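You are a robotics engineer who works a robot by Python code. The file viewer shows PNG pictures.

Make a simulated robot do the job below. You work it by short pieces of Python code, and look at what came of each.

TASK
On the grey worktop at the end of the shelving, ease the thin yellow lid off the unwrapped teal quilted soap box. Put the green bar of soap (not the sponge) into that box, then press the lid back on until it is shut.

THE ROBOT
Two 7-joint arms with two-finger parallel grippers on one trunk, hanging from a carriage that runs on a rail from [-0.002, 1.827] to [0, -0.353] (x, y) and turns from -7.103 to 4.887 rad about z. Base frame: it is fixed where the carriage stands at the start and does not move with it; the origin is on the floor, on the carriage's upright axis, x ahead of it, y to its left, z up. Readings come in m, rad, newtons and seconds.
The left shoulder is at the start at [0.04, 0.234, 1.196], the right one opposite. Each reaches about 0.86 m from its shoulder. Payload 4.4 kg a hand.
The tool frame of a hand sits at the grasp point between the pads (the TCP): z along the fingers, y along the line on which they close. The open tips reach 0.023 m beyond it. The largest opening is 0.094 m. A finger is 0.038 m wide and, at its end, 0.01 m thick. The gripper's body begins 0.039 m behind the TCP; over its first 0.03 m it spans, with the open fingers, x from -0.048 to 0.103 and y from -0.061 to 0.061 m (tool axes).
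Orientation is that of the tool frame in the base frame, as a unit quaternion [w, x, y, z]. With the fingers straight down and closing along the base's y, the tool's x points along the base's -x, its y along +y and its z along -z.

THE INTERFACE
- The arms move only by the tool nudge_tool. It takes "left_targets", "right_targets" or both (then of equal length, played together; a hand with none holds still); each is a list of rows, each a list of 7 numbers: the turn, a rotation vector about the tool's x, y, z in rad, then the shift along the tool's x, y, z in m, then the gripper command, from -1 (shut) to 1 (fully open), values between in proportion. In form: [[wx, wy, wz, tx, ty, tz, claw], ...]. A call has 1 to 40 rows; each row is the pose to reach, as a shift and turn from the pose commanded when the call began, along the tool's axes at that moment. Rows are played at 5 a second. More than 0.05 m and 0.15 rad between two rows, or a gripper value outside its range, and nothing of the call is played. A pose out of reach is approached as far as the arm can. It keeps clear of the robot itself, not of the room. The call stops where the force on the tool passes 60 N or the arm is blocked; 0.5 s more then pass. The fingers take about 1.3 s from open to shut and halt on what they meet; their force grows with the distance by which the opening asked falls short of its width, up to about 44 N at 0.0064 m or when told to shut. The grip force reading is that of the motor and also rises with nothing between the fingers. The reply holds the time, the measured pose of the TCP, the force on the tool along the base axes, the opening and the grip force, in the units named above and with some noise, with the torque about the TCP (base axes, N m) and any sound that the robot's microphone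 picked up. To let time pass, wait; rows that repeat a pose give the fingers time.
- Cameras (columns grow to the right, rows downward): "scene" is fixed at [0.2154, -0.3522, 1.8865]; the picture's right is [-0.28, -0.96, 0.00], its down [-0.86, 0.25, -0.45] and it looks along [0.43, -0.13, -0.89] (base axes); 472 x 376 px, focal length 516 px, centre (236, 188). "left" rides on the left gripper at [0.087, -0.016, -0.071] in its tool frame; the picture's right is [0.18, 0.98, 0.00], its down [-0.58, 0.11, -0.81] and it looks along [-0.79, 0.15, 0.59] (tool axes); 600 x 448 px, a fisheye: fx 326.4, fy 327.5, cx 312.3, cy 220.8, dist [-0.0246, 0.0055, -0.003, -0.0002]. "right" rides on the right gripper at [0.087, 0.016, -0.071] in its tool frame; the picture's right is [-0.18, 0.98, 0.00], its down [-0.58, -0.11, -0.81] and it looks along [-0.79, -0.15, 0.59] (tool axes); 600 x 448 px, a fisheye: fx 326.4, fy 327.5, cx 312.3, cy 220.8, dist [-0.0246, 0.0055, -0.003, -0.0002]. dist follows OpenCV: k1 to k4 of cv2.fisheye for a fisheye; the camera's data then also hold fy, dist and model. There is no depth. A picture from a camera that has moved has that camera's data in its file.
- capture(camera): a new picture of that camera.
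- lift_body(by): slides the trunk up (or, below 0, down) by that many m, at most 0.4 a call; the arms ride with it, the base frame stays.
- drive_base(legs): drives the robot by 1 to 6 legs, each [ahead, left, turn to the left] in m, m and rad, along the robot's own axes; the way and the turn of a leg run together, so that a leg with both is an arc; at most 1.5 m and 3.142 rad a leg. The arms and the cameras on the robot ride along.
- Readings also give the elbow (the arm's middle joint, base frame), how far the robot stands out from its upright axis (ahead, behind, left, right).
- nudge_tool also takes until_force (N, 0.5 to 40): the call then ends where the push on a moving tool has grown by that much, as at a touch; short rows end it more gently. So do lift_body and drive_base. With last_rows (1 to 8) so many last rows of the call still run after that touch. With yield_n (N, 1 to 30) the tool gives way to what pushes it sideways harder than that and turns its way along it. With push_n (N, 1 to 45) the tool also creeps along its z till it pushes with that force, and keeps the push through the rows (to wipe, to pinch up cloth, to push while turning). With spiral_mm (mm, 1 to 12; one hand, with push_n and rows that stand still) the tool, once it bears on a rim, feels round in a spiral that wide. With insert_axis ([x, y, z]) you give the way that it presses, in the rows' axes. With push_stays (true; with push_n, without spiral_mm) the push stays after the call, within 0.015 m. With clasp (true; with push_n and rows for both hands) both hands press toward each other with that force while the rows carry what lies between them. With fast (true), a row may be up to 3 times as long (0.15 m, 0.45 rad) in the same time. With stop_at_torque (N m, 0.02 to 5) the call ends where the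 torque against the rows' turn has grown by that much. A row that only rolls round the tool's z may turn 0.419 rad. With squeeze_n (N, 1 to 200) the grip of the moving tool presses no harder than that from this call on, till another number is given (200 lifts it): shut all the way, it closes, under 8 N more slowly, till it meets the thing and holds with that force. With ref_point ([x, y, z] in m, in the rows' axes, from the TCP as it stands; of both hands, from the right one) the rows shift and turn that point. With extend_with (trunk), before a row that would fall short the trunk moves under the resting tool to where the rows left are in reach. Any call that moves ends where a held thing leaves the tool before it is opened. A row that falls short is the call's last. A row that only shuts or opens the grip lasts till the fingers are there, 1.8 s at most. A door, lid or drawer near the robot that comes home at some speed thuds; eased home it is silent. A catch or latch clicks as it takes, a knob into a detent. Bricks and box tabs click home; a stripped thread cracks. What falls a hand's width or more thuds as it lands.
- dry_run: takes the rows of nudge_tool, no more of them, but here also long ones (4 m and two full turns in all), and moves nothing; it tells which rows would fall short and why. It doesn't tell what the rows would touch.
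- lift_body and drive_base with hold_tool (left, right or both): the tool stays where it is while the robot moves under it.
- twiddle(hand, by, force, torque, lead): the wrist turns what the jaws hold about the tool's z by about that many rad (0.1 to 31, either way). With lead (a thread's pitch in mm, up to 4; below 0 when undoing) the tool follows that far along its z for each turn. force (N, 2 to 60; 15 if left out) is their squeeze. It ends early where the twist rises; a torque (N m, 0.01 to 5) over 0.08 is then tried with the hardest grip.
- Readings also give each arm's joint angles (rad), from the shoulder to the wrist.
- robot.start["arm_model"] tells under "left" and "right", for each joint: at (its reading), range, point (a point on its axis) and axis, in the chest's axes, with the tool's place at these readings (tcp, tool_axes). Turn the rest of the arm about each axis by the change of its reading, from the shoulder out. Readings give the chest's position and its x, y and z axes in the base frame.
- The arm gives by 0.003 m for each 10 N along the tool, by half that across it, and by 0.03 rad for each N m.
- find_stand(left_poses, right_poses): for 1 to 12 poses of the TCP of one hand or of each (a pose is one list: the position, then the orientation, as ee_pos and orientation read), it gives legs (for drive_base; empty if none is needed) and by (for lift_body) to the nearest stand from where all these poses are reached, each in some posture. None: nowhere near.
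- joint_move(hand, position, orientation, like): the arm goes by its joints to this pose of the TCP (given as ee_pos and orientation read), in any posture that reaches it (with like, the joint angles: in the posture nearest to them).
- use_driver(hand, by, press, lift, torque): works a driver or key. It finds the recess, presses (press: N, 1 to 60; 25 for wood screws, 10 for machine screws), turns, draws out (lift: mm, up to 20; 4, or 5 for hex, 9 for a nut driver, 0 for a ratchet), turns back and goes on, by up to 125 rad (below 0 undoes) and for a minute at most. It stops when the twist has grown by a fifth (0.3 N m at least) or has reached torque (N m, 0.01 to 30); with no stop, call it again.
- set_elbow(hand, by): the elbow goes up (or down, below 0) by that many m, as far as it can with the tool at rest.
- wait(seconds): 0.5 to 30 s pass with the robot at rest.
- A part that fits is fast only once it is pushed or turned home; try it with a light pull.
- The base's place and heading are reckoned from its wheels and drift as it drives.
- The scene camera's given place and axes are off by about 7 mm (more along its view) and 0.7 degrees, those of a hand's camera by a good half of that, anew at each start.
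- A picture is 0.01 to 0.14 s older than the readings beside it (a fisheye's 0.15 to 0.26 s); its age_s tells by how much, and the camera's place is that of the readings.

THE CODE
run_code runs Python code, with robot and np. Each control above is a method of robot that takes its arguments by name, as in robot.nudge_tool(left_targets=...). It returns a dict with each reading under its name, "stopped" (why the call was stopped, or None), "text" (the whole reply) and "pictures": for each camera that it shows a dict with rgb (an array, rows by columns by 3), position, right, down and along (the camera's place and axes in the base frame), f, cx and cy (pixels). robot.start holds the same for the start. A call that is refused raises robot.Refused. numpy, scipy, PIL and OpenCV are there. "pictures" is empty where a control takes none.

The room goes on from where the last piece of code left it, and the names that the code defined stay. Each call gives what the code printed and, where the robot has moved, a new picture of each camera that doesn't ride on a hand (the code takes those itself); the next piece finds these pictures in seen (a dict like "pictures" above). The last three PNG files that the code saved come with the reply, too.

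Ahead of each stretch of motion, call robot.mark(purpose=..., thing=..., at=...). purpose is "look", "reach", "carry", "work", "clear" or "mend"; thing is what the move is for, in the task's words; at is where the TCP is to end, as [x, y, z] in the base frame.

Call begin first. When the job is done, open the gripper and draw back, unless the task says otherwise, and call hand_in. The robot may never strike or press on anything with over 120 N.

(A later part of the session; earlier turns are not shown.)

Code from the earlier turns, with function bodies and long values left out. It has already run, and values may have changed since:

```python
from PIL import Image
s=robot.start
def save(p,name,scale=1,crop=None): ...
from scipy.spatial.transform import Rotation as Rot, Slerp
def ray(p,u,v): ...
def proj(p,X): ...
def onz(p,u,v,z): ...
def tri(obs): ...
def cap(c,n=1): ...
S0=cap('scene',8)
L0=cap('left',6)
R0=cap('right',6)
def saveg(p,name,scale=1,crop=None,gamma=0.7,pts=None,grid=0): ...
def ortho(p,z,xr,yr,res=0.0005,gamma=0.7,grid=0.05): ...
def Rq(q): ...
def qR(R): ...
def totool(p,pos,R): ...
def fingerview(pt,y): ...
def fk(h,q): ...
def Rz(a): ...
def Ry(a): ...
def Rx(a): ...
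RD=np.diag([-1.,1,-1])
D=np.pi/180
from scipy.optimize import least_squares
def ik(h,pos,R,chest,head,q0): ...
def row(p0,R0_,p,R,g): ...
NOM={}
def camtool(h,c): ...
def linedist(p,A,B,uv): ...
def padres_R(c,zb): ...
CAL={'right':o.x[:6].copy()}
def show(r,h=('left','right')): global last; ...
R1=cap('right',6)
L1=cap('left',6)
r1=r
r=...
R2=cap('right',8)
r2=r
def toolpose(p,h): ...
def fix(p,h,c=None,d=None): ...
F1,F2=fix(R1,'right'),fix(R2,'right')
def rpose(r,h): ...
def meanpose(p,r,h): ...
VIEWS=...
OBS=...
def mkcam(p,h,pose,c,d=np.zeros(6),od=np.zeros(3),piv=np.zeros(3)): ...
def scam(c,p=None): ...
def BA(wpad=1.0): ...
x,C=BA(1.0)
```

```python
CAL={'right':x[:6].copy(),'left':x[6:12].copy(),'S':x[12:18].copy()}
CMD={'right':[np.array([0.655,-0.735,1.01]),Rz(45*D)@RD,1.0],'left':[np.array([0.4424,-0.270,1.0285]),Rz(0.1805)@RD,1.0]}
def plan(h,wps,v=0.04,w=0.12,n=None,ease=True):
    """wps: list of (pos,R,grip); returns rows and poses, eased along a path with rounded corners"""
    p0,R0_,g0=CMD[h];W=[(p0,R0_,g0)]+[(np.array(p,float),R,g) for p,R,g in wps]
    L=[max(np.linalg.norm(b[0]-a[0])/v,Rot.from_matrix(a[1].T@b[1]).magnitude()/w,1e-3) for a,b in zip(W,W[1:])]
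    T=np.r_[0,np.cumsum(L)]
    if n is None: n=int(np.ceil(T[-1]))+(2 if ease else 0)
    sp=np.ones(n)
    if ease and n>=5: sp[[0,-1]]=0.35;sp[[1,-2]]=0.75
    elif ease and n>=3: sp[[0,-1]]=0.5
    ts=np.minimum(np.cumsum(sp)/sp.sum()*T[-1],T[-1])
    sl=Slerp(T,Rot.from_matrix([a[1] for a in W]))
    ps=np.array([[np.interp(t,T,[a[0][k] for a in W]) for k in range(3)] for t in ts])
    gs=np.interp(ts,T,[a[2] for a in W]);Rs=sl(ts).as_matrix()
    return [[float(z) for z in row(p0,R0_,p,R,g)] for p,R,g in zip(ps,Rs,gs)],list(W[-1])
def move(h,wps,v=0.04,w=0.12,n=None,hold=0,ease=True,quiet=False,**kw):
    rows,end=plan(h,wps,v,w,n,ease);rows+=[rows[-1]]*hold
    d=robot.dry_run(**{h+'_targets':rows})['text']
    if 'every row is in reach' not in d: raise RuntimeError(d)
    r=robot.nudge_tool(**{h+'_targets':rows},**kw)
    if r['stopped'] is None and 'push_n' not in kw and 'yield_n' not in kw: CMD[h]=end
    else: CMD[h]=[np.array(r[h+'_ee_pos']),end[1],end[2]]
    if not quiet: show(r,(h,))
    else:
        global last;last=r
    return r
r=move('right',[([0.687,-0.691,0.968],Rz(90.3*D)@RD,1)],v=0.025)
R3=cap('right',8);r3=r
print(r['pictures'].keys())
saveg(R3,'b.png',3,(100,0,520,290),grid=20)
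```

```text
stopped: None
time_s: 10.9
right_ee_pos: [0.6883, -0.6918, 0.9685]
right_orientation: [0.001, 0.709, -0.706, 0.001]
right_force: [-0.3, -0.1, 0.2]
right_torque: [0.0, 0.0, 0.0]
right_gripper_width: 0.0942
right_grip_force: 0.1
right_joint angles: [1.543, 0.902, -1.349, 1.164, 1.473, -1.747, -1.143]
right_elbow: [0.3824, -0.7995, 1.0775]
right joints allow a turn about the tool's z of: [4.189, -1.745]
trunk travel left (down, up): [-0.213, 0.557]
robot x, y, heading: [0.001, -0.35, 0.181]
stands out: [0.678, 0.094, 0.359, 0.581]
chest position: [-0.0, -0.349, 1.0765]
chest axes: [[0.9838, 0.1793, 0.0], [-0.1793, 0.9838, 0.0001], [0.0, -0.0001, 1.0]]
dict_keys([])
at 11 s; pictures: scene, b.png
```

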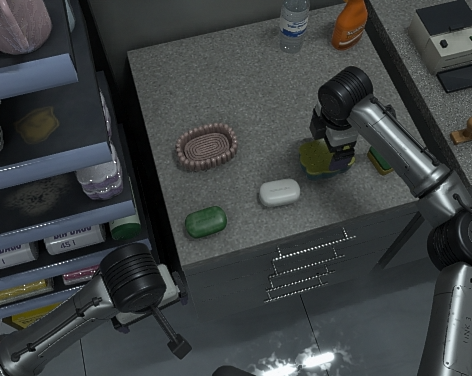

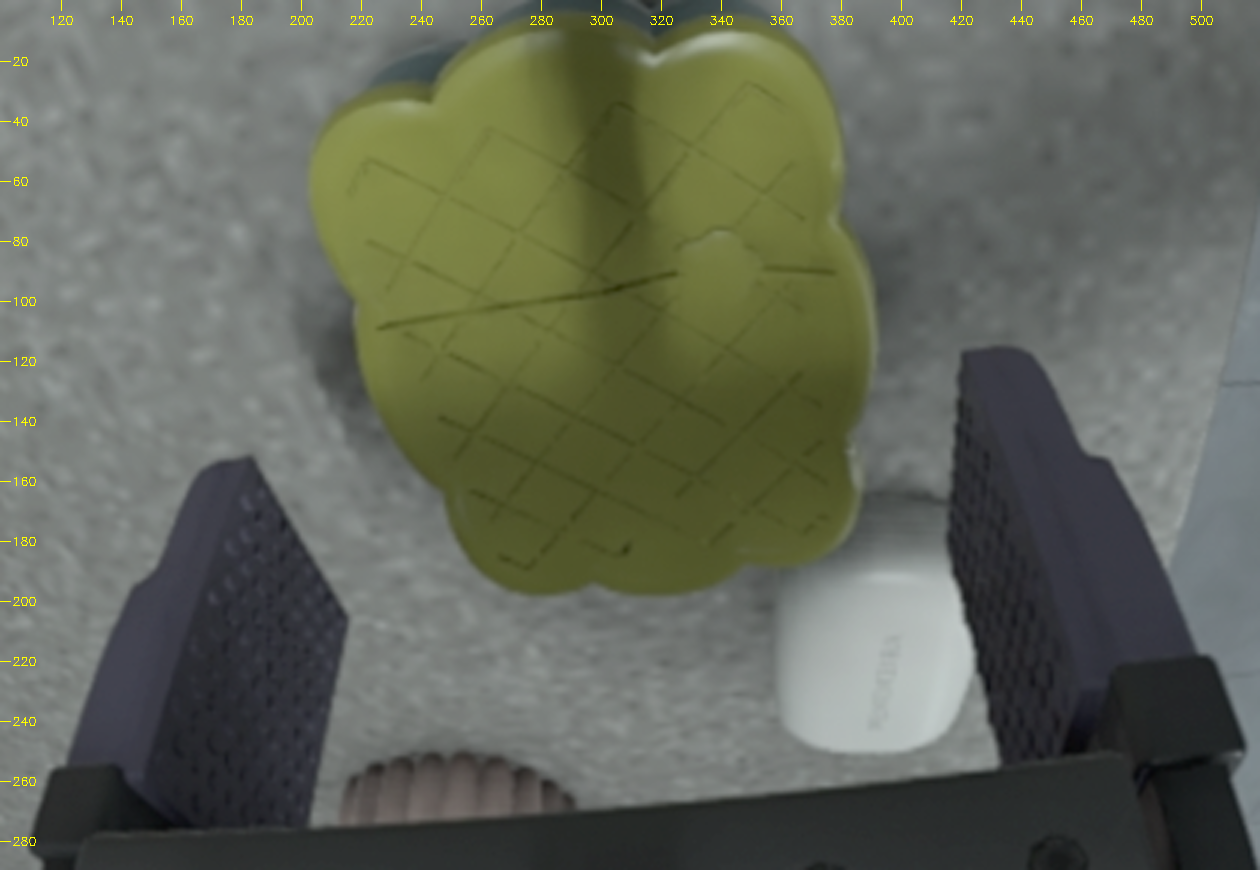

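```python
VIEWS['R3']=(R3,'right',meanpose(R3,r3,'right'),1)
for n,uv in dict(n1=(377,73),n2=(383,147),n3=(317.5,17),n4=(347.5,187.3),n5=(218,100),n6=(247.5,163),n7=(244,33),n8=(297,194)).items(): OBS[n]['R3']=uv
OBS['s3']={'R2':(278,87.5),'R3':(317.5,12)}
OBS['s7']={'R2':(252.5,122.5),'R3':(245.5,28)}
OBS['s1']={'R1':(325,213),'R2':(339,85.5)}
OBS['s2']={'R1':(357,213),'R2':(390.5,119)}
OBS['scr1']={'R2':(323,121.5),'R3':(325.5,90.3)}
OBS['scr2']={'R2':(336.5,109.3),'R3':(354,89)}
OBS['scr3']={'R2':(350,99.5),'R3':(378,90)}
def padres(h,c,g):
    zb,hw,yy=g;p=camtool(h,c)
    if h=='right':
        X=[[hw,-yy,.023],[-hw,-yy,.023],[hw,-yy,zb],[hw,yy,.023],[-hw,yy,.023],[hw,yy,zb]]
        uv=[[183.3,151.3],[215.8,205.5],[148.5,261.3],[419.8,116.7],[415,180],[460,229.5]]
        ln=[(-1,(202,275)),(1,(433.3,255)),(1,(421.3,208.5))]
    else:
        X=[[hw,-yy,.023],[-hw,-yy,.023],[hw,-yy,zb],[hw,yy,.023],[-hw,yy,.023],[hw,yy,zb]]
        uv=[[190.3,102],[196.3,170],[143,213.3],[436,141.5],[402.3,198.5],[473,251.5]]
        ln=[(-1,(176.3,240.5)),(1,(414,266))]
    return np.r_[(proj(p,np.array(X))-uv).ravel(),[linedist(p,[-hw,sg*yy,0],[-hw,sg*yy,1],q) for sg,q in ln]]
def BA(wpad=1.5,verbose=True):
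    names=list(VIEWS);pn=list(OBS)
    def cams(x):
        C={'S':scam(x[12:18])}
        for i,n in enumerate(names):
            p,h,pose,st=VIEWS[n]
            C[n]=mkcam(p,h,pose,x[0:6] if h=='right' else x[6:12],x[24+6*i:30+6*i],x[18:21] if st==0 else np.zeros(3))
        return C
    n0=24+6*len(names);x0=np.zeros(n0);x0[21:24]=[-0.028,.019,.047]
    C=cams(x0);x0=np.r_[x0,np.concatenate([tri([(C[k],*uv) for k,uv in OBS[n].items()])[0] for n in pn])]
    def f(x):
        C=cams(x);X=x[n0:].reshape(-1,3);r=[]
        for n,Xi in zip(pn,X):
            for k,uv in OBS[n].items(): r+=list((proj(C[k],Xi)[0]-uv)/0.8)
        r+=list(padres('right',x[:6],x[21:24])*wpad)+list(padres('left',x[6:12],x[21:24])*wpad)
        r+=[(x[22]-.019)/.0005,(x[23]-.047)/.0003]
        r+=list(x[:21]/np.r_[[.003]*3,[.4*D]*3,[.003]*3,[.4*D]*3,[.008]*3,[.7*D]*3,.003,.004,.005])
        r+=list(x[24:n0]/np.tile([.0006]*3+[.002]*3,len(names)))
        r.append((X[pn.index('tfl')][2]-X[pn.index('tfr')][2])/0.0005)
        return np.array(r)
    o=least_squares(f,x0,x_scale=0.001,loss='soft_l1',f_scale=2,max_nfev=25)
    print('cost',o.cost,'R',o.x[:6],'L',o.x[6:12],'S',o.x[12:18],'od,pad',o.x[18:24],sep='\n')
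    C=cams(o.x)
    for n,Xi in zip(pn,o.x[n0:].reshape(-1,3)): print(n,Xi,{k:np.round(proj(C[k],Xi)[0]-uv,1).tolist() for k,uv in OBS[n].items()})
    print(padres('right',o.x[:6],o.x[21:24]),padres('left',o.x[6:12],o.x[21:24]))
    print(o.x[24:n0].reshape(-1,6))
    return o.x,C
x,C=BA()
print(VIEWS['R3'][2])
Image.fromarray(np.hstack([ortho(C[k],0.913,(0.63,0.745),(-0.76,-0.62),0.0002,grid=0.02) for k in('R2','R3')])).save('a.png')
saveg(R3,'b.png',7,(195,0,400,110),grid=10)
```

```text
cost
46.3695677273999
R
[ 0.0043  0.0026 -0.0027 -0.0003  0.0141 -0.0006]
L
[-0.0015  0.0012 -0.0026 -0.0011  0.0004 -0.011 ]
S
[-0.004   0.0011 -0.0083  0.0041  0.0159  0.0065]
od,pad
[ 0.     -0.0014 -0.0014 -0.0277  0.0181  0.0471]
n1 [ 0.6511 -0.7117  0.9134] {'R1': [-0.3, -0.2], 'R2': [-0.0, 0.0], 'S': [-0.0, -0.1], 'R3': [0.0, 0.1]}
n2 [ 0.6498 -0.6688  0.9143] {'R1': [0.4, -0.2], 'R2': [0.5, 2.3], 'S': [0.7, 0.1], 'R3': [0.2, -1.4]}
n3 [ 0.6727 -0.7414  0.9137] {'R1': [0.5, -0.2], 'R2': [-1.4, -0.4], 'S': [-0.7, -0.1], 'R3': [0.3, 0.5]}
n4 [ 0.6716 -0.6388  0.914 ] {'R1': [-0.2, -0.0], 'R2': [0.2, -0.2], 'S': [0.4, 0.4], 'R0': [-0.1, -0.1], 'R3': [-0.3, 0.3]}
n5 [ 0.7254 -0.7106  0.9124] {'R1': [1.3, 1.0], 'R2': [-0.3, -0.5], 'S': [0.1, 0.4], 'R3': [-0.0, -0.1]}
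n6 [ 0.7235 -0.6689  0.9145] {'R1': [-1.0, -0.1], 'R2': [0.5, -0.6], 'S': [0.0, 0.2], 'R3': [-0.4, 0.5]}
n7 [ 0.7027 -0.7413  0.9141] {'R1': [1.0, -0.5], 'R2': [0.0, 0.9], 'S': [-0.3, -1.2], 'R3': [0.3, -0.7]}
n8 [ 0.7022 -0.6384  0.9142] {'R1': [-1.1, 0.1], 'R2': [0.9, -0.2], 'S': [-0.1, 0.3], 'R3': [-0.5, 0.1]}
tfl [ 0.548  -0.3326  0.8692] {'S': [-0.9, 0.2], 'R0': [-0.5, 0.3], 'L0': [0.0, -0.3], 'R1': [-0.1, -1.1], 'L1': [-0.1, 0.5]}
tfr [ 0.5478 -0.9258  0.8692] {'S': [-0.4, 0.5], 'R0': [-0.5, 0.5], 'R1': [-0.1, 0.1]}
h1 [ 0.5381 -0.7297  0.7679] {'R0': [-0.3, -0.4], 'R1': [0.1, 0.1], 'S': [-0.0, -0.4]}
h2 [ 0.5389 -0.5283  0.7631] {'R0': [1.9, -0.6], 'R1': [-0.3, 0.5], 'L1': [0.3, -0.3], 'L0': [-0.6, 0.1], 'S': [1.8, -0.3]}
c2 [ 0.5539 -0.9843  0.8612] {'R0': [0.1, 0.5], 'R1': [-0.0, -0.3]}
sh [ 0.7004 -0.2681  0.6789] {'L0': [-0.1, 0.9], 'R0': [0.3, -0.3], 'L1': [0.0, -0.5]}
s3 [ 0.6726 -0.7419  0.9078] {'R2': [-0.3, -0.3], 'R3': [0.0, 0.3]}
s7 [ 0.7022 -0.7427  0.9123] {'R2': [0.4, 0.4], 'R3': [-0.0, -0.4]}
s1 [ 0.6504 -0.7115  0.9076] {'R1': [-0.3, -0.2], 'R2': [0.1, 0.2]}
s2 [ 0.6487 -0.6697  0.9098] {'R1': [0.5, 0.5], 'R2': [-0.1, -0.3]}
scr1 [ 0.6749 -0.7061  0.9142] {'R2': [-0.0, -0.0], 'R3': [-0.0, 0.0]}
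scr2 [ 0.6621 -0.7051  0.9145] {'R2': [-0.0, -0.1], 'R3': [-0.0, 0.1]}
scr3 [ 0.6513 -0.7032  0.9146] {'R2': [-0.2, -0.3], 'R3': [-0.0, 0.3]}
[-0.0281  0.4252 -0.1047  0.0983 -0.2835 -1.3231 -0.2954 -0.0522 -0.3055
  1.6509  0.2572  0.0727 -0.2677  0.0982 -0.6407] [ 1.2154 -0.2938  0.4701  0.4841 -0.4793  0.3247 -0.1178 -0.353  -0.1164
 -0.4308 -0.6693  0.3126  0.4958 -0.8917]
[[-0.0001  0.0001  0.      0.      0.0006  0.0005]
 [ 0.0001 -0.0001  0.0002 -0.0016 -0.0011 -0.    ]
 [-0.      0.0002 -0.0003 -0.0005  0.0003  0.001 ]
 [ 0.      0.0001 -0.      0.0004  0.0005 -0.0001]
 [-0.0001 -0.      0.0002 -0.0001  0.0003  0.001 ]
 [ 0.0002 -0.0002 -0.      0.     -0.0003 -0.0012]]
(array([ 0.6872, -0.691 ,  0.9688]), array([[ 0.0036, -1.    , -0.0003],
       [-1.    , -0.0036, -0.003 ],
       [ 0.003 ,  0.0003, -1.    ]]))
at 11 s; pictures: a.png, b.png
```

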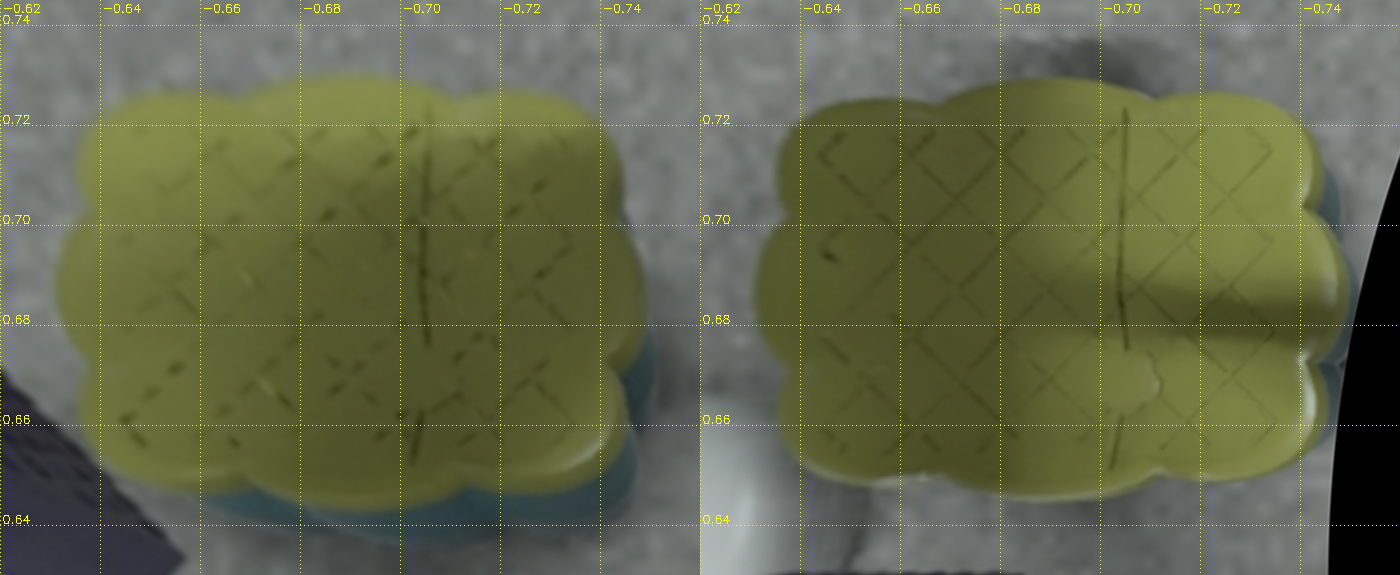

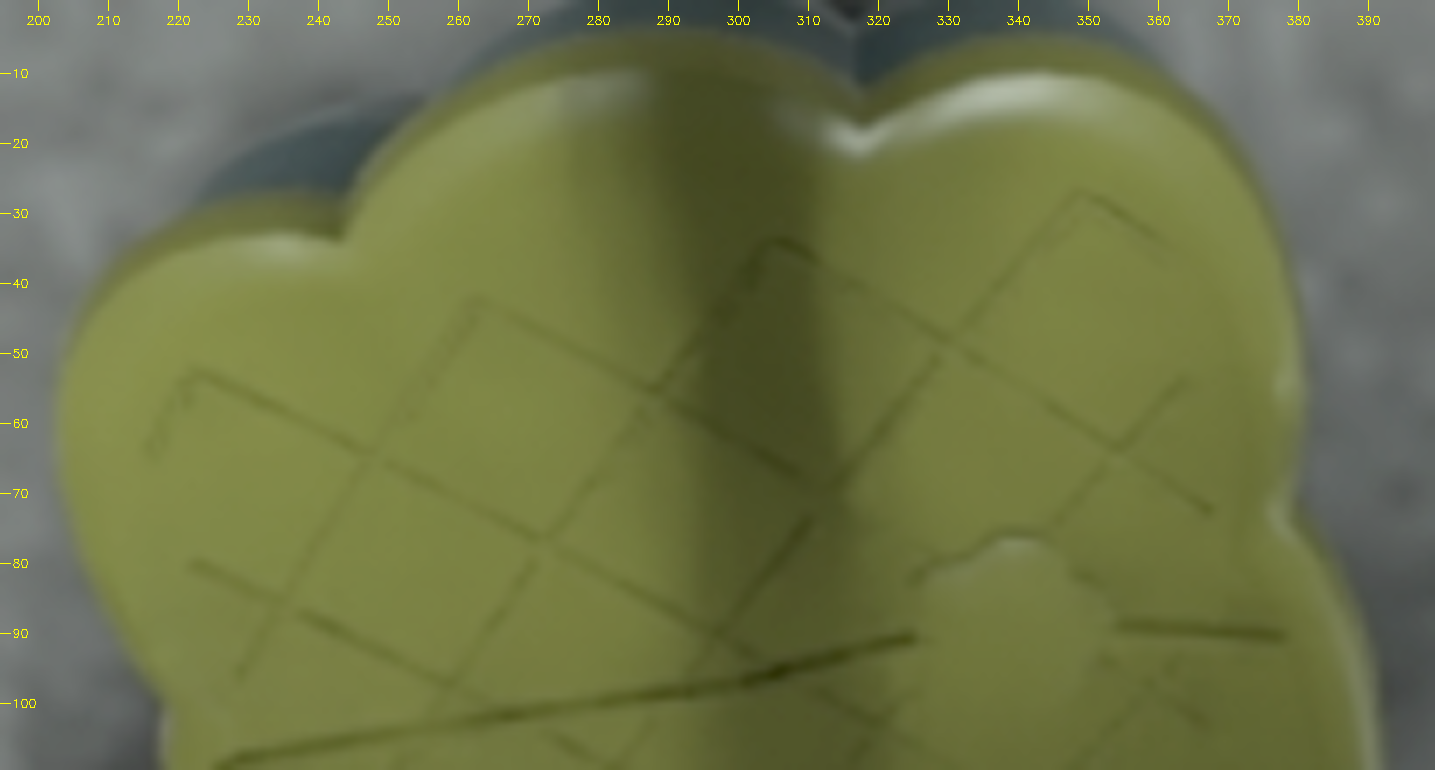

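```python
CAL={'right':x[:6].copy(),'left':x[6:12].copy(),'S':x[12:18].copy()}
def onx(p,u,v,xx):
    o,d=ray(p,u,v); return o+d*(xx-o[0])/d[0]
print([int(g) for g in R1['rgb'][188:220,341,0]])
for v in(192.7,211,214.8): print(v,onx(C['R1'],341,v,0.6455))
BOX0=np.array([0.6875,-0.690]);Rpick=Rz(90.9*D)@RD
robot.mark(purpose='reach',thing='thin yellow lid of the teal soap box',at=[0.6875,-0.690,0.931])
r=move('right',[([0.6873,-0.690,0.9312],Rpick,1)],v=0.012)
R4=cap('right',8);r4=r
F4=mkcam(R4,'right',meanpose(R4,r4,'right'),CAL['right']);print(meanpose(R4,r4,'right'))
NP=np.array([tri([(C[k],*uv) for k,uv in OBS[n].items() if k in('R1','R2','R3')])[0] for n in ['n%d'%i for i in range(1,9)]+['scr1','scr2','scr3']])
print(proj(F4,NP))
saveg(R4,'b.png',5,(160,20,460,260),grid=10,pts=[proj(F4,NP)])
```

```text
[76, 71, 64, 58, 47, 29, 20, 20, 21, 22, 23, 23, 25, 26, 27, 28, 28, 28, 29, 29, 29, 32, 38, 47, 54, 60, 72, 91, 104, 107, 105, 105]
192.7 [ 0.6455 -0.6892  0.8778]
211 [ 0.6455 -0.6911  0.9085]
214.8 [ 0.6455 -0.6914  0.9145]
stopped: None
time_s: 13.1
right_ee_pos: [0.6874, -0.6895, 0.9316]
right_orientation: [0.001, 0.711, -0.704, 0.001]
right_force: [0.5, -0.6, 0.3]
right_torque: [0.02, -0.04, -0.01]
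right_gripper_width: 0.0942
right_grip_force: 0.1
right_joint angles: [1.478, 0.909, -1.349, 1.182, 1.459, -1.688, -1.143]
right_elbow: [0.3817, -0.7994, 1.0615]
right joints allow a turn about the tool's z of: [4.189, -1.745]
trunk travel left (down, up): [-0.213, 0.557]
robot x, y, heading: [0.001, -0.35, 0.181]
stands out: [0.678, 0.094, 0.359, 0.583]
chest position: [0.0001, -0.3491, 1.0765]
chest axes: [[0.9838, 0.1793, 0.0], [-0.1793, 0.9838, 0.0], [0.0, 0.0, 1.0]]
(array([ 0.6873, -0.6889,  0.9322]), array([[ 0.0104, -0.9999,  0.0004],
       [-0.9999, -0.0104, -0.0035],
       [ 0.0035, -0.0004, -1.    ]]))
[[393.7506 116.606 ]
 [396.0786 195.9009]
 [321.2362  46.293 ]
 [351.1298 237.6905]
 [197.3769 143.7426]
 [235.0152 214.004 ]
 [225.0354  64.51  ]
 [292.5854 243.7058]
 [328.7943 136.5301]
 [364.3103 135.3073]
 [393.7482 136.8409]]
at 13 s; pictures: scene, b.png
```

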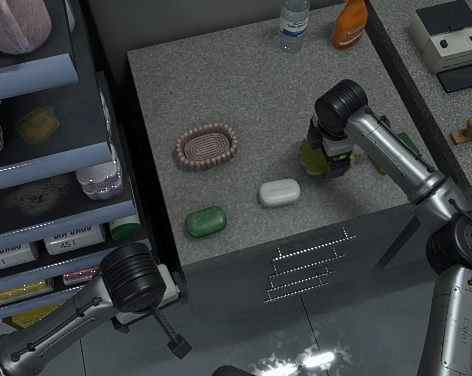

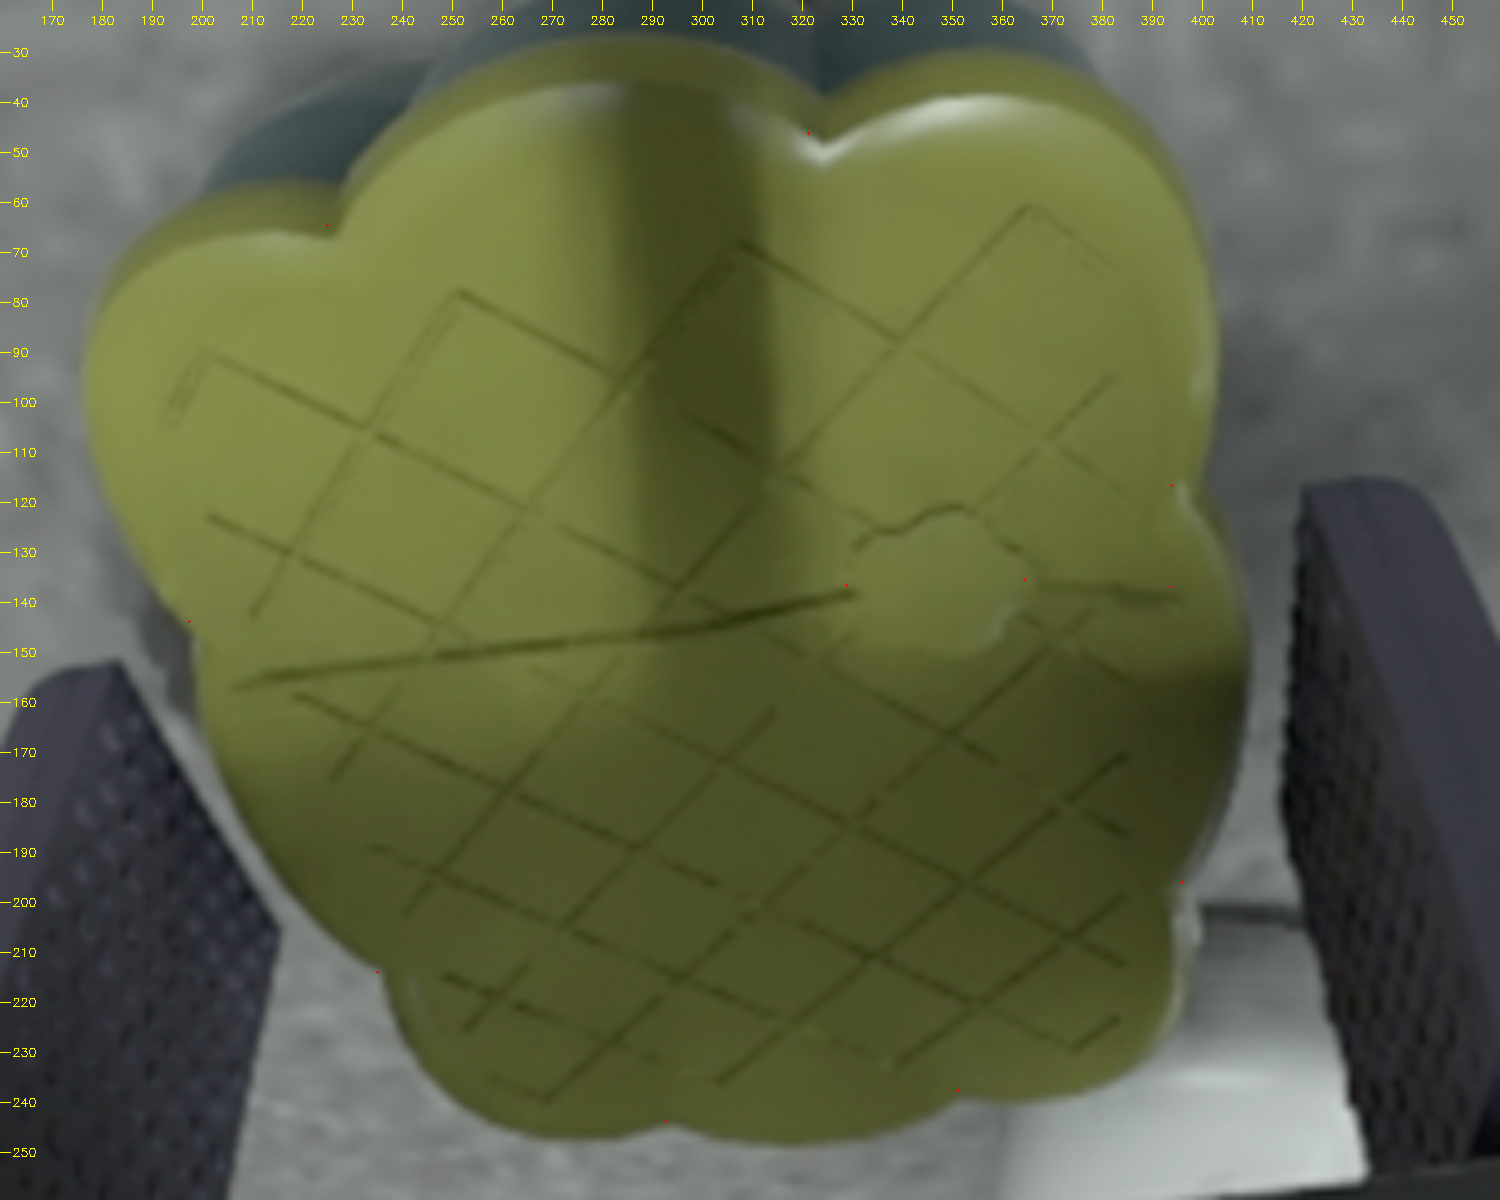

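```python
VIEWS['R4']=(R4,'right',meanpose(R4,r4,'right'),1)
for n,uv in dict(n1=(396,117.5),n2=(395,198),n3=(324,48),n4=(352,239),n5=(198.5,146),n6=(236,214.5),n7=(226.5,67),n8=(293.5,244.5),s3=(324,39.5),scr1=(331.3,138.3),scr2=(367,137),scr3=(395.8,139)).items(): OBS[n]['R4']=uv
OBS['q1']={'R3':(222,52.3),'R4':(200.5,90)}
OBS['q2']={'R3':(263,42),'R4':(251,77.7)}
OBS['q3']={'R3':(305,33.7),'R4':(308,68)}
OBS['q4']={'R3':(349,27),'R4':(365,60.5),'R2':(299,82.5)}
OBS['q5']={'R3':(275.5,189),'R4':(268.5,239.7)}
OBS['scr4']={'R3':(225,109),'R4':(206,157.3),'R2':(284,165.5)}
x,C=BA()
print(VIEWS['R4'][2][0]+x[24+6*6:27+6*6])
```

```text
cost
52.93305393303784
R
[ 0.0043  0.0025 -0.0026 -0.0013  0.0142 -0.0005]
L
[-0.0015  0.0012 -0.0025 -0.0019  0.0001 -0.0112]
S
[-0.0041  0.001  -0.0085  0.0041  0.0156  0.006 ]
od,pad
[-0.     -0.0014 -0.0016 -0.0276  0.0181  0.0471]
n1 [ 0.6508 -0.7117  0.914 ] {'R1': [-0.3, -0.2], 'R2': [0.1, -0.1], 'S': [0.0, -0.1], 'R3': [-0.1, -0.2], 'R4': [-0.0, 0.3]}
n2 [ 0.65   -0.6686  0.9147] {'R1': [0.5, -0.1], 'R2': [0.5, 2.7], 'S': [0.5, 0.0], 'R3': [-0.5, -1.3], 'R4': [0.6, -0.1]}
n3 [ 0.6721 -0.7414  0.9147] {'R1': [0.5, -0.0], 'R2': [-1.1, -0.4], 'S': [-0.6, -0.0], 'R3': [0.4, 0.6], 'R4': [-0.1, -0.1]}
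n4 [ 0.6715 -0.639   0.9146] {'R1': [-0.2, 0.0], 'R2': [0.3, -0.2], 'S': [0.4, 0.3], 'R0': [-0.2, -0.1], 'R3': [-0.3, 0.3], 'R4': [-0.1, -0.1]}
n5 [ 0.7249 -0.7108  0.9129] {'R1': [1.2, 0.9], 'R2': [-0.2, -0.7], 'S': [0.2, 0.5], 'R3': [-0.0, -0.1], 'R4': [-0.1, 0.2]}
n6 [ 0.7233 -0.669   0.9148] {'R1': [-1.1, -0.2], 'R2': [0.5, -0.7], 'S': [0.0, 0.2], 'R3': [-0.7, 0.4], 'R4': [0.2, 0.1]}
n7 [ 0.7021 -0.7413  0.9152] {'R1': [0.9, -0.3], 'R2': [0.1, 1.1], 'S': [-0.2, -1.2], 'R3': [0.2, -0.4], 'R4': [0.1, -0.3]}
n8 [ 0.7022 -0.6385  0.9144] {'R1': [-1.1, -0.0], 'R2': [0.8, -0.3], 'S': [-0.1, 0.3], 'R3': [-0.7, 0.0], 'R4': [0.2, 0.1]}
tfl [ 0.5481 -0.3327  0.8694] {'S': [-0.9, 0.2], 'R0': [-0.5, 0.2], 'L0': [0.0, -0.3], 'R1': [-0.1, -1.1], 'L1': [-0.2, 0.5]}
tfr [ 0.5479 -0.9258  0.8694] {'S': [-0.5, 0.4], 'R0': [-0.5, 0.5], 'R1': [-0.1, 0.1]}
h1 [ 0.5381 -0.7297  0.7684] {'R0': [-0.3, -0.4], 'R1': [0.1, 0.0], 'S': [-0.1, -0.5]}
h2 [ 0.5391 -0.5283  0.7633] {'R0': [1.9, -0.6], 'R1': [-0.3, 0.5], 'L1': [0.3, -0.3], 'L0': [-0.6, 0.2], 'S': [1.7, -0.4]}
c2 [ 0.5537 -0.9839  0.8618] {'R0': [0.1, 0.5], 'R1': [-0.0, -0.3]}
sh [ 0.7006 -0.2682  0.6793] {'L0': [-0.1, 0.9], 'R0': [0.3, -0.3], 'L1': [0.0, -0.5]}
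s3 [ 0.6719 -0.7421  0.9094] {'R2': [-0.2, -0.1], 'R3': [0.4, 0.3], 'R4': [-0.3, -0.1]}
s7 [ 0.7014 -0.7428  0.9135] {'R2': [0.4, 0.4], 'R3': [-0.0, -0.3]}
s1 [ 0.6504 -0.7116  0.908 ] {'R1': [-0.3, -0.2], 'R2': [0.1, 0.2]}
s2 [ 0.6487 -0.6697  0.9102] {'R1': [0.5, 0.5], 'R2': [-0.1, -0.3]}
scr1 [ 0.6744 -0.7065  0.9153] {'R2': [-0.0, -0.0], 'R3': [0.2, 0.0], 'R4': [-0.2, 0.0]}
scr2 [ 0.6617 -0.7055  0.9156] {'R2': [-0.0, -0.1], 'R3': [0.2, -0.1], 'R4': [-0.2, 0.1]}
scr3 [ 0.6511 -0.7034  0.9156] {'R2': [-0.1, -0.1], 'R3': [-0.0, 0.3], 'R4': [0.1, -0.2]}
q1 [ 0.7151 -0.7335  0.9114] {'R3': [0.2, 0.1], 'R4': [-0.2, -0.1]}
q2 [ 0.6964 -0.7343  0.9126] {'R3': [-0.3, -0.1], 'R4': [0.2, 0.1]}
q3 [ 0.6782 -0.7346  0.9133] {'R3': [0.8, -0.1], 'R4': [-0.6, 0.0]}
q4 [ 0.6603 -0.7344  0.9125] {'R3': [0.5, 0.3], 'R4': [-0.3, 0.0], 'R2': [-0.4, -0.3]}
q5 [ 0.7136 -0.6457  0.9147] {'R3': [-0.7, -0.0], 'R4': [0.6, 0.0]}
scr4 [ 0.7229 -0.7058  0.9144] {'R3': [-0.6, 0.0], 'R4': [0.6, -0.2], 'R2': [-0.1, 0.4]}
[-0.0843  0.4231 -0.1186  0.0775 -0.2566 -1.311  -0.2673 -0.0687 -0.3028
  1.6272  0.2445  0.0922 -0.2902  0.1108 -0.642 ] [ 1.1953 -0.3075  0.4815  0.4654 -0.4763  0.3086 -0.0658 -0.3461 -0.098
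 -0.4323 -0.7187  0.3255  0.4853 -0.8621]
[[-0.0001  0.0001  0.     -0.      0.0007  0.0005]
 [ 0.0001 -0.0001  0.0002 -0.0016 -0.0011  0.    ]
 [-0.0001  0.0002 -0.0002 -0.0006  0.0003  0.001 ]
 [ 0.      0.     -0.      0.0003  0.0005 -0.0002]
 [-0.0001  0.      0.0002 -0.      0.0003  0.001 ]
 [-0.0001 -0.0001  0.0001 -0.     -0.0002 -0.0042]
 [ 0.0003 -0.0001 -0.0003  0.0002 -0.0001  0.002 ]]
[ 0.6876 -0.689   0.9319]
at 13 s; pictures: none, as the robot has not moved
```

```python
CAL={'right':x[:6].copy(),'left':x[6:12].copy(),'S':x[12:18].copy()}
def grip(h,g,n=1,**kw):
    r=robot.nudge_tool(**{h+'_targets':[[0,0,0,0,0,0,g]]*n},**kw);CMD[h][2]=g;show(r,(h,));return r
robot.mark(purpose='work',thing='thin yellow lid of the teal soap box',at=[0.6873,-0.690,0.951])
r=grip('right',-1,2,squeeze_n=25)
R5=cap('right',6);r5=r
if 0.078<r['right_gripper_width']<0.088:
    r=move('right',[([0.6873,-0.690,0.951],Rpick,-1)],v=0.006)
R6=cap('right',6);r6=r
saveg(R5,'a.png',3,(100,0,520,290),grid=20);saveg(R6,'b.png',3,(100,0,520,290),grid=20)
```

```text
stopped: None
time_s: 14.7
right_ee_pos: [0.6874, -0.6895, 0.9318]
right_orientation: [0.001, 0.714, -0.7, 0.002]
right_force: [0.6, -0.4, 0.3]
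right_mean force: [-0.18, 0.12, 0.03]
right_torque: [0.0, 0.01, 0.0]
right_gripper_width: 0.0804
right_grip_force: 26.5
right_joint angles: [1.478, 0.909, -1.349, 1.18, 1.459, -1.689, -1.152]
right_elbow: [0.3817, -0.7994, 1.0615]
right joints allow a turn about the tool's z of: [4.189, -1.745]
trunk travel left (down, up): [-0.213, 0.557]
robot x, y, heading: [0.001, -0.35, 0.181]
stands out: [0.671, 0.094, 0.359, 0.583]
chest position: [0.0001, -0.3491, 1.0765]
chest axes: [[0.9838, 0.1793, 0.0], [-0.1793, 0.9838, 0.0], [0.0, 0.0, 1.0]]
stopped: None
time_s: 16.5
right_ee_pos: [0.6865, -0.6897, 0.952]
right_orientation: [0.001, 0.714, -0.7, 0.001]
right_force: [0.2, -0.3, -0.1]
right_torque: [-0.01, -0.02, -0.03]
right_gripper_width: 0.0813
right_grip_force: 0.0
right_joint angles: [1.506, 0.906, -1.337, 1.178, 1.461, -1.726, -1.152]
right_elbow: [0.3825, -0.7977, 1.0683]
right joints allow a turn about the tool's z of: [4.189, -1.745]
trunk travel left (down, up): [-0.213, 0.557]
robot x, y, heading: [0.001, -0.35, 0.181]
stands out: [0.671, 0.094, 0.359, 0.583]
chest position: [0.0001, -0.3491, 1.0765]
chest axes: [[0.9838, 0.1793, 0.0], [-0.1793, 0.9838, 0.0], [0.0, 0.0, 1.0]]
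at 19 s; pictures: scene, a.png, b.png
```

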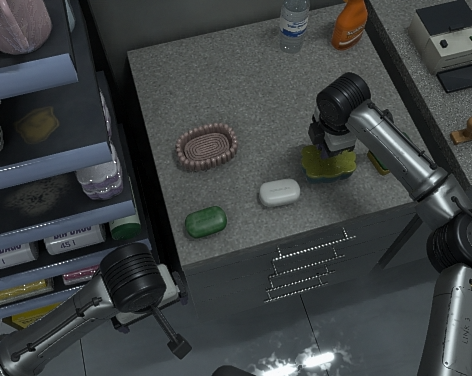

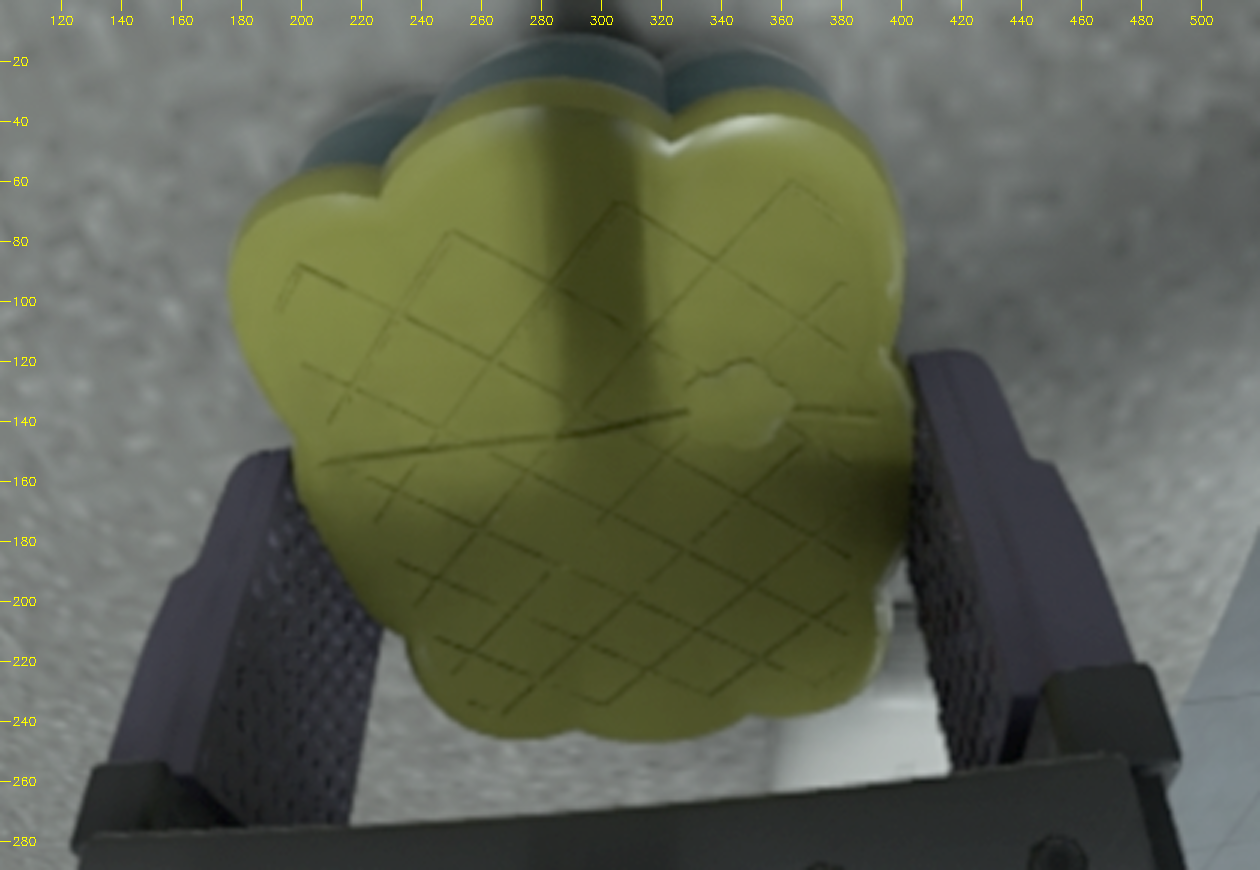

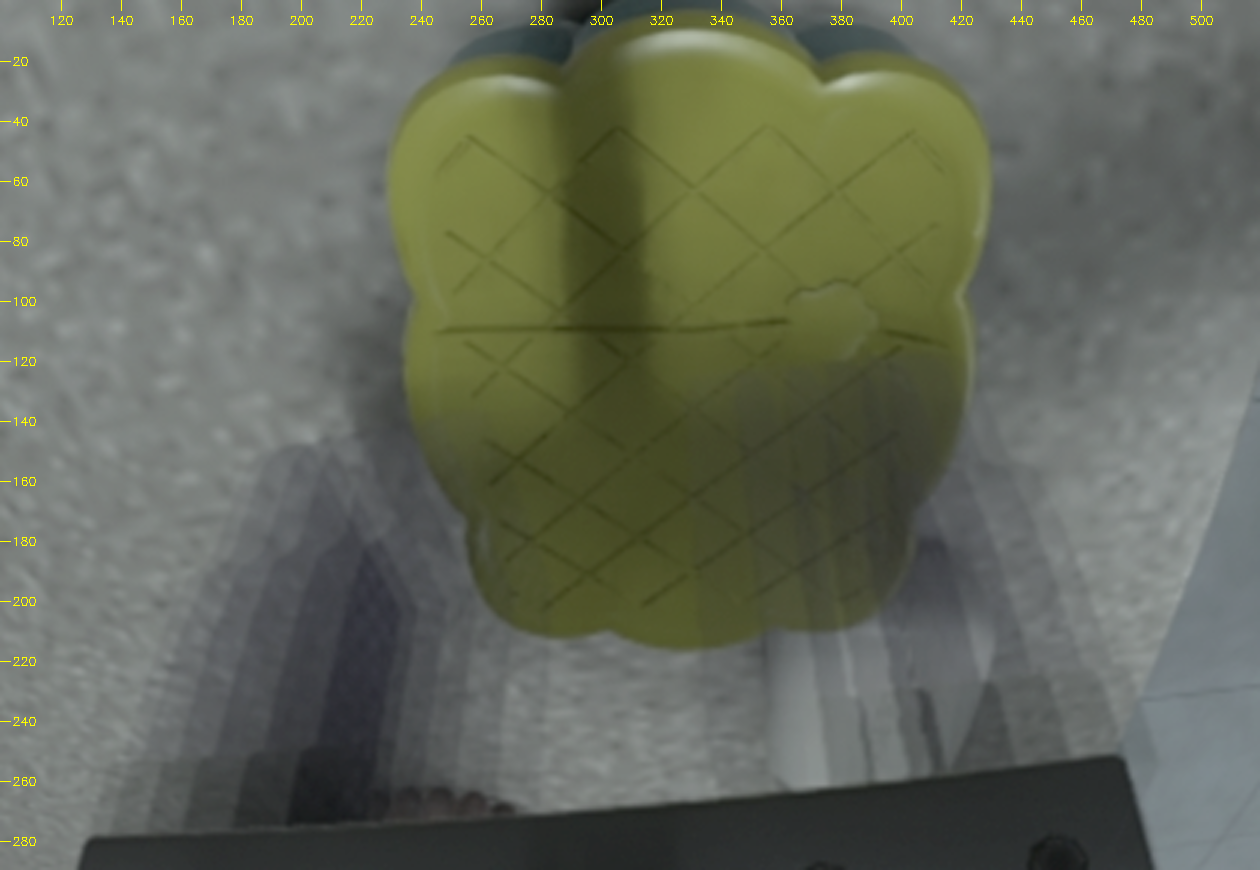

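```python
print(r6['text'])
for i in range(4): q=robot.capture(camera='right');print(q['text'],q['taken'])
R7=cap('right',6);S7=cap('scene',8)
F7=mkcam(R7,'right',meanpose(R7,r6,'right'),CAL['right']);F6=dict(F7);F6['rgb']=R6['rgb']
saveg(R7,'a.png',3,(100,0,520,290),grid=20)
Image.fromarray(np.hstack([ortho(F6,0.914,(0.61,0.745),(-0.77,-0.61),0.00025,grid=0.02),ortho(scam(CAL['S'],S7),0.914,(0.61,0.745),(-0.77,-0.61),0.00025,grid=0.02)])).save('b.png')
saveg(R5,'c.png',5,(160,0,460,260),grid=10)
```

```text
time_s: 16.5
left_ee_pos: [0.4417, -0.2708, 1.0282]
left_orientation: [0.0, -0.09, 0.996, 0.0]
left_force: [0.3, 0.0, -0.3]
left_torque: [0.02, 0.0, -0.03]
left_gripper_width: 0.0941
left_grip_force: 0.0
left_joint angles: [1.463, 0.227, -1.114, 1.801, 1.562, -2.016, 1.548]
left_elbow: [0.3513, 0.0106, 1.048]
right_ee_pos: [0.6865, -0.6897, 0.952]
right_orientation: [0.001, 0.714, -0.7, 0.001]
right_force: [0.2, -0.3, -0.1]
right_torque: [-0.01, -0.02, -0.03]
right_gripper_width: 0.0813
right_grip_force: 0.0
right_joint angles: [1.506, 0.906, -1.337, 1.178, 1.461, -1.726, -1.152]
right_elbow: [0.3825, -0.7977, 1.0683]
right joints allow a turn about the tool's z of: [4.189, -1.745]
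trunk travel left (down, up): [-0.213, 0.557]
robot x, y, heading: [0.001, -0.35, 0.181]
stands out: [0.671, 0.094, 0.359, 0.583]
chest position: [0.0001, -0.3491, 1.0765]
chest axes: [[0.9838, 0.1793, 0.0], [-0.1793, 0.9838, 0.0], [0.0, 0.0, 1.0]]
taken 
taken 
taken 
taken
at 20 s; pictures: a.png, b.png, c.png
```

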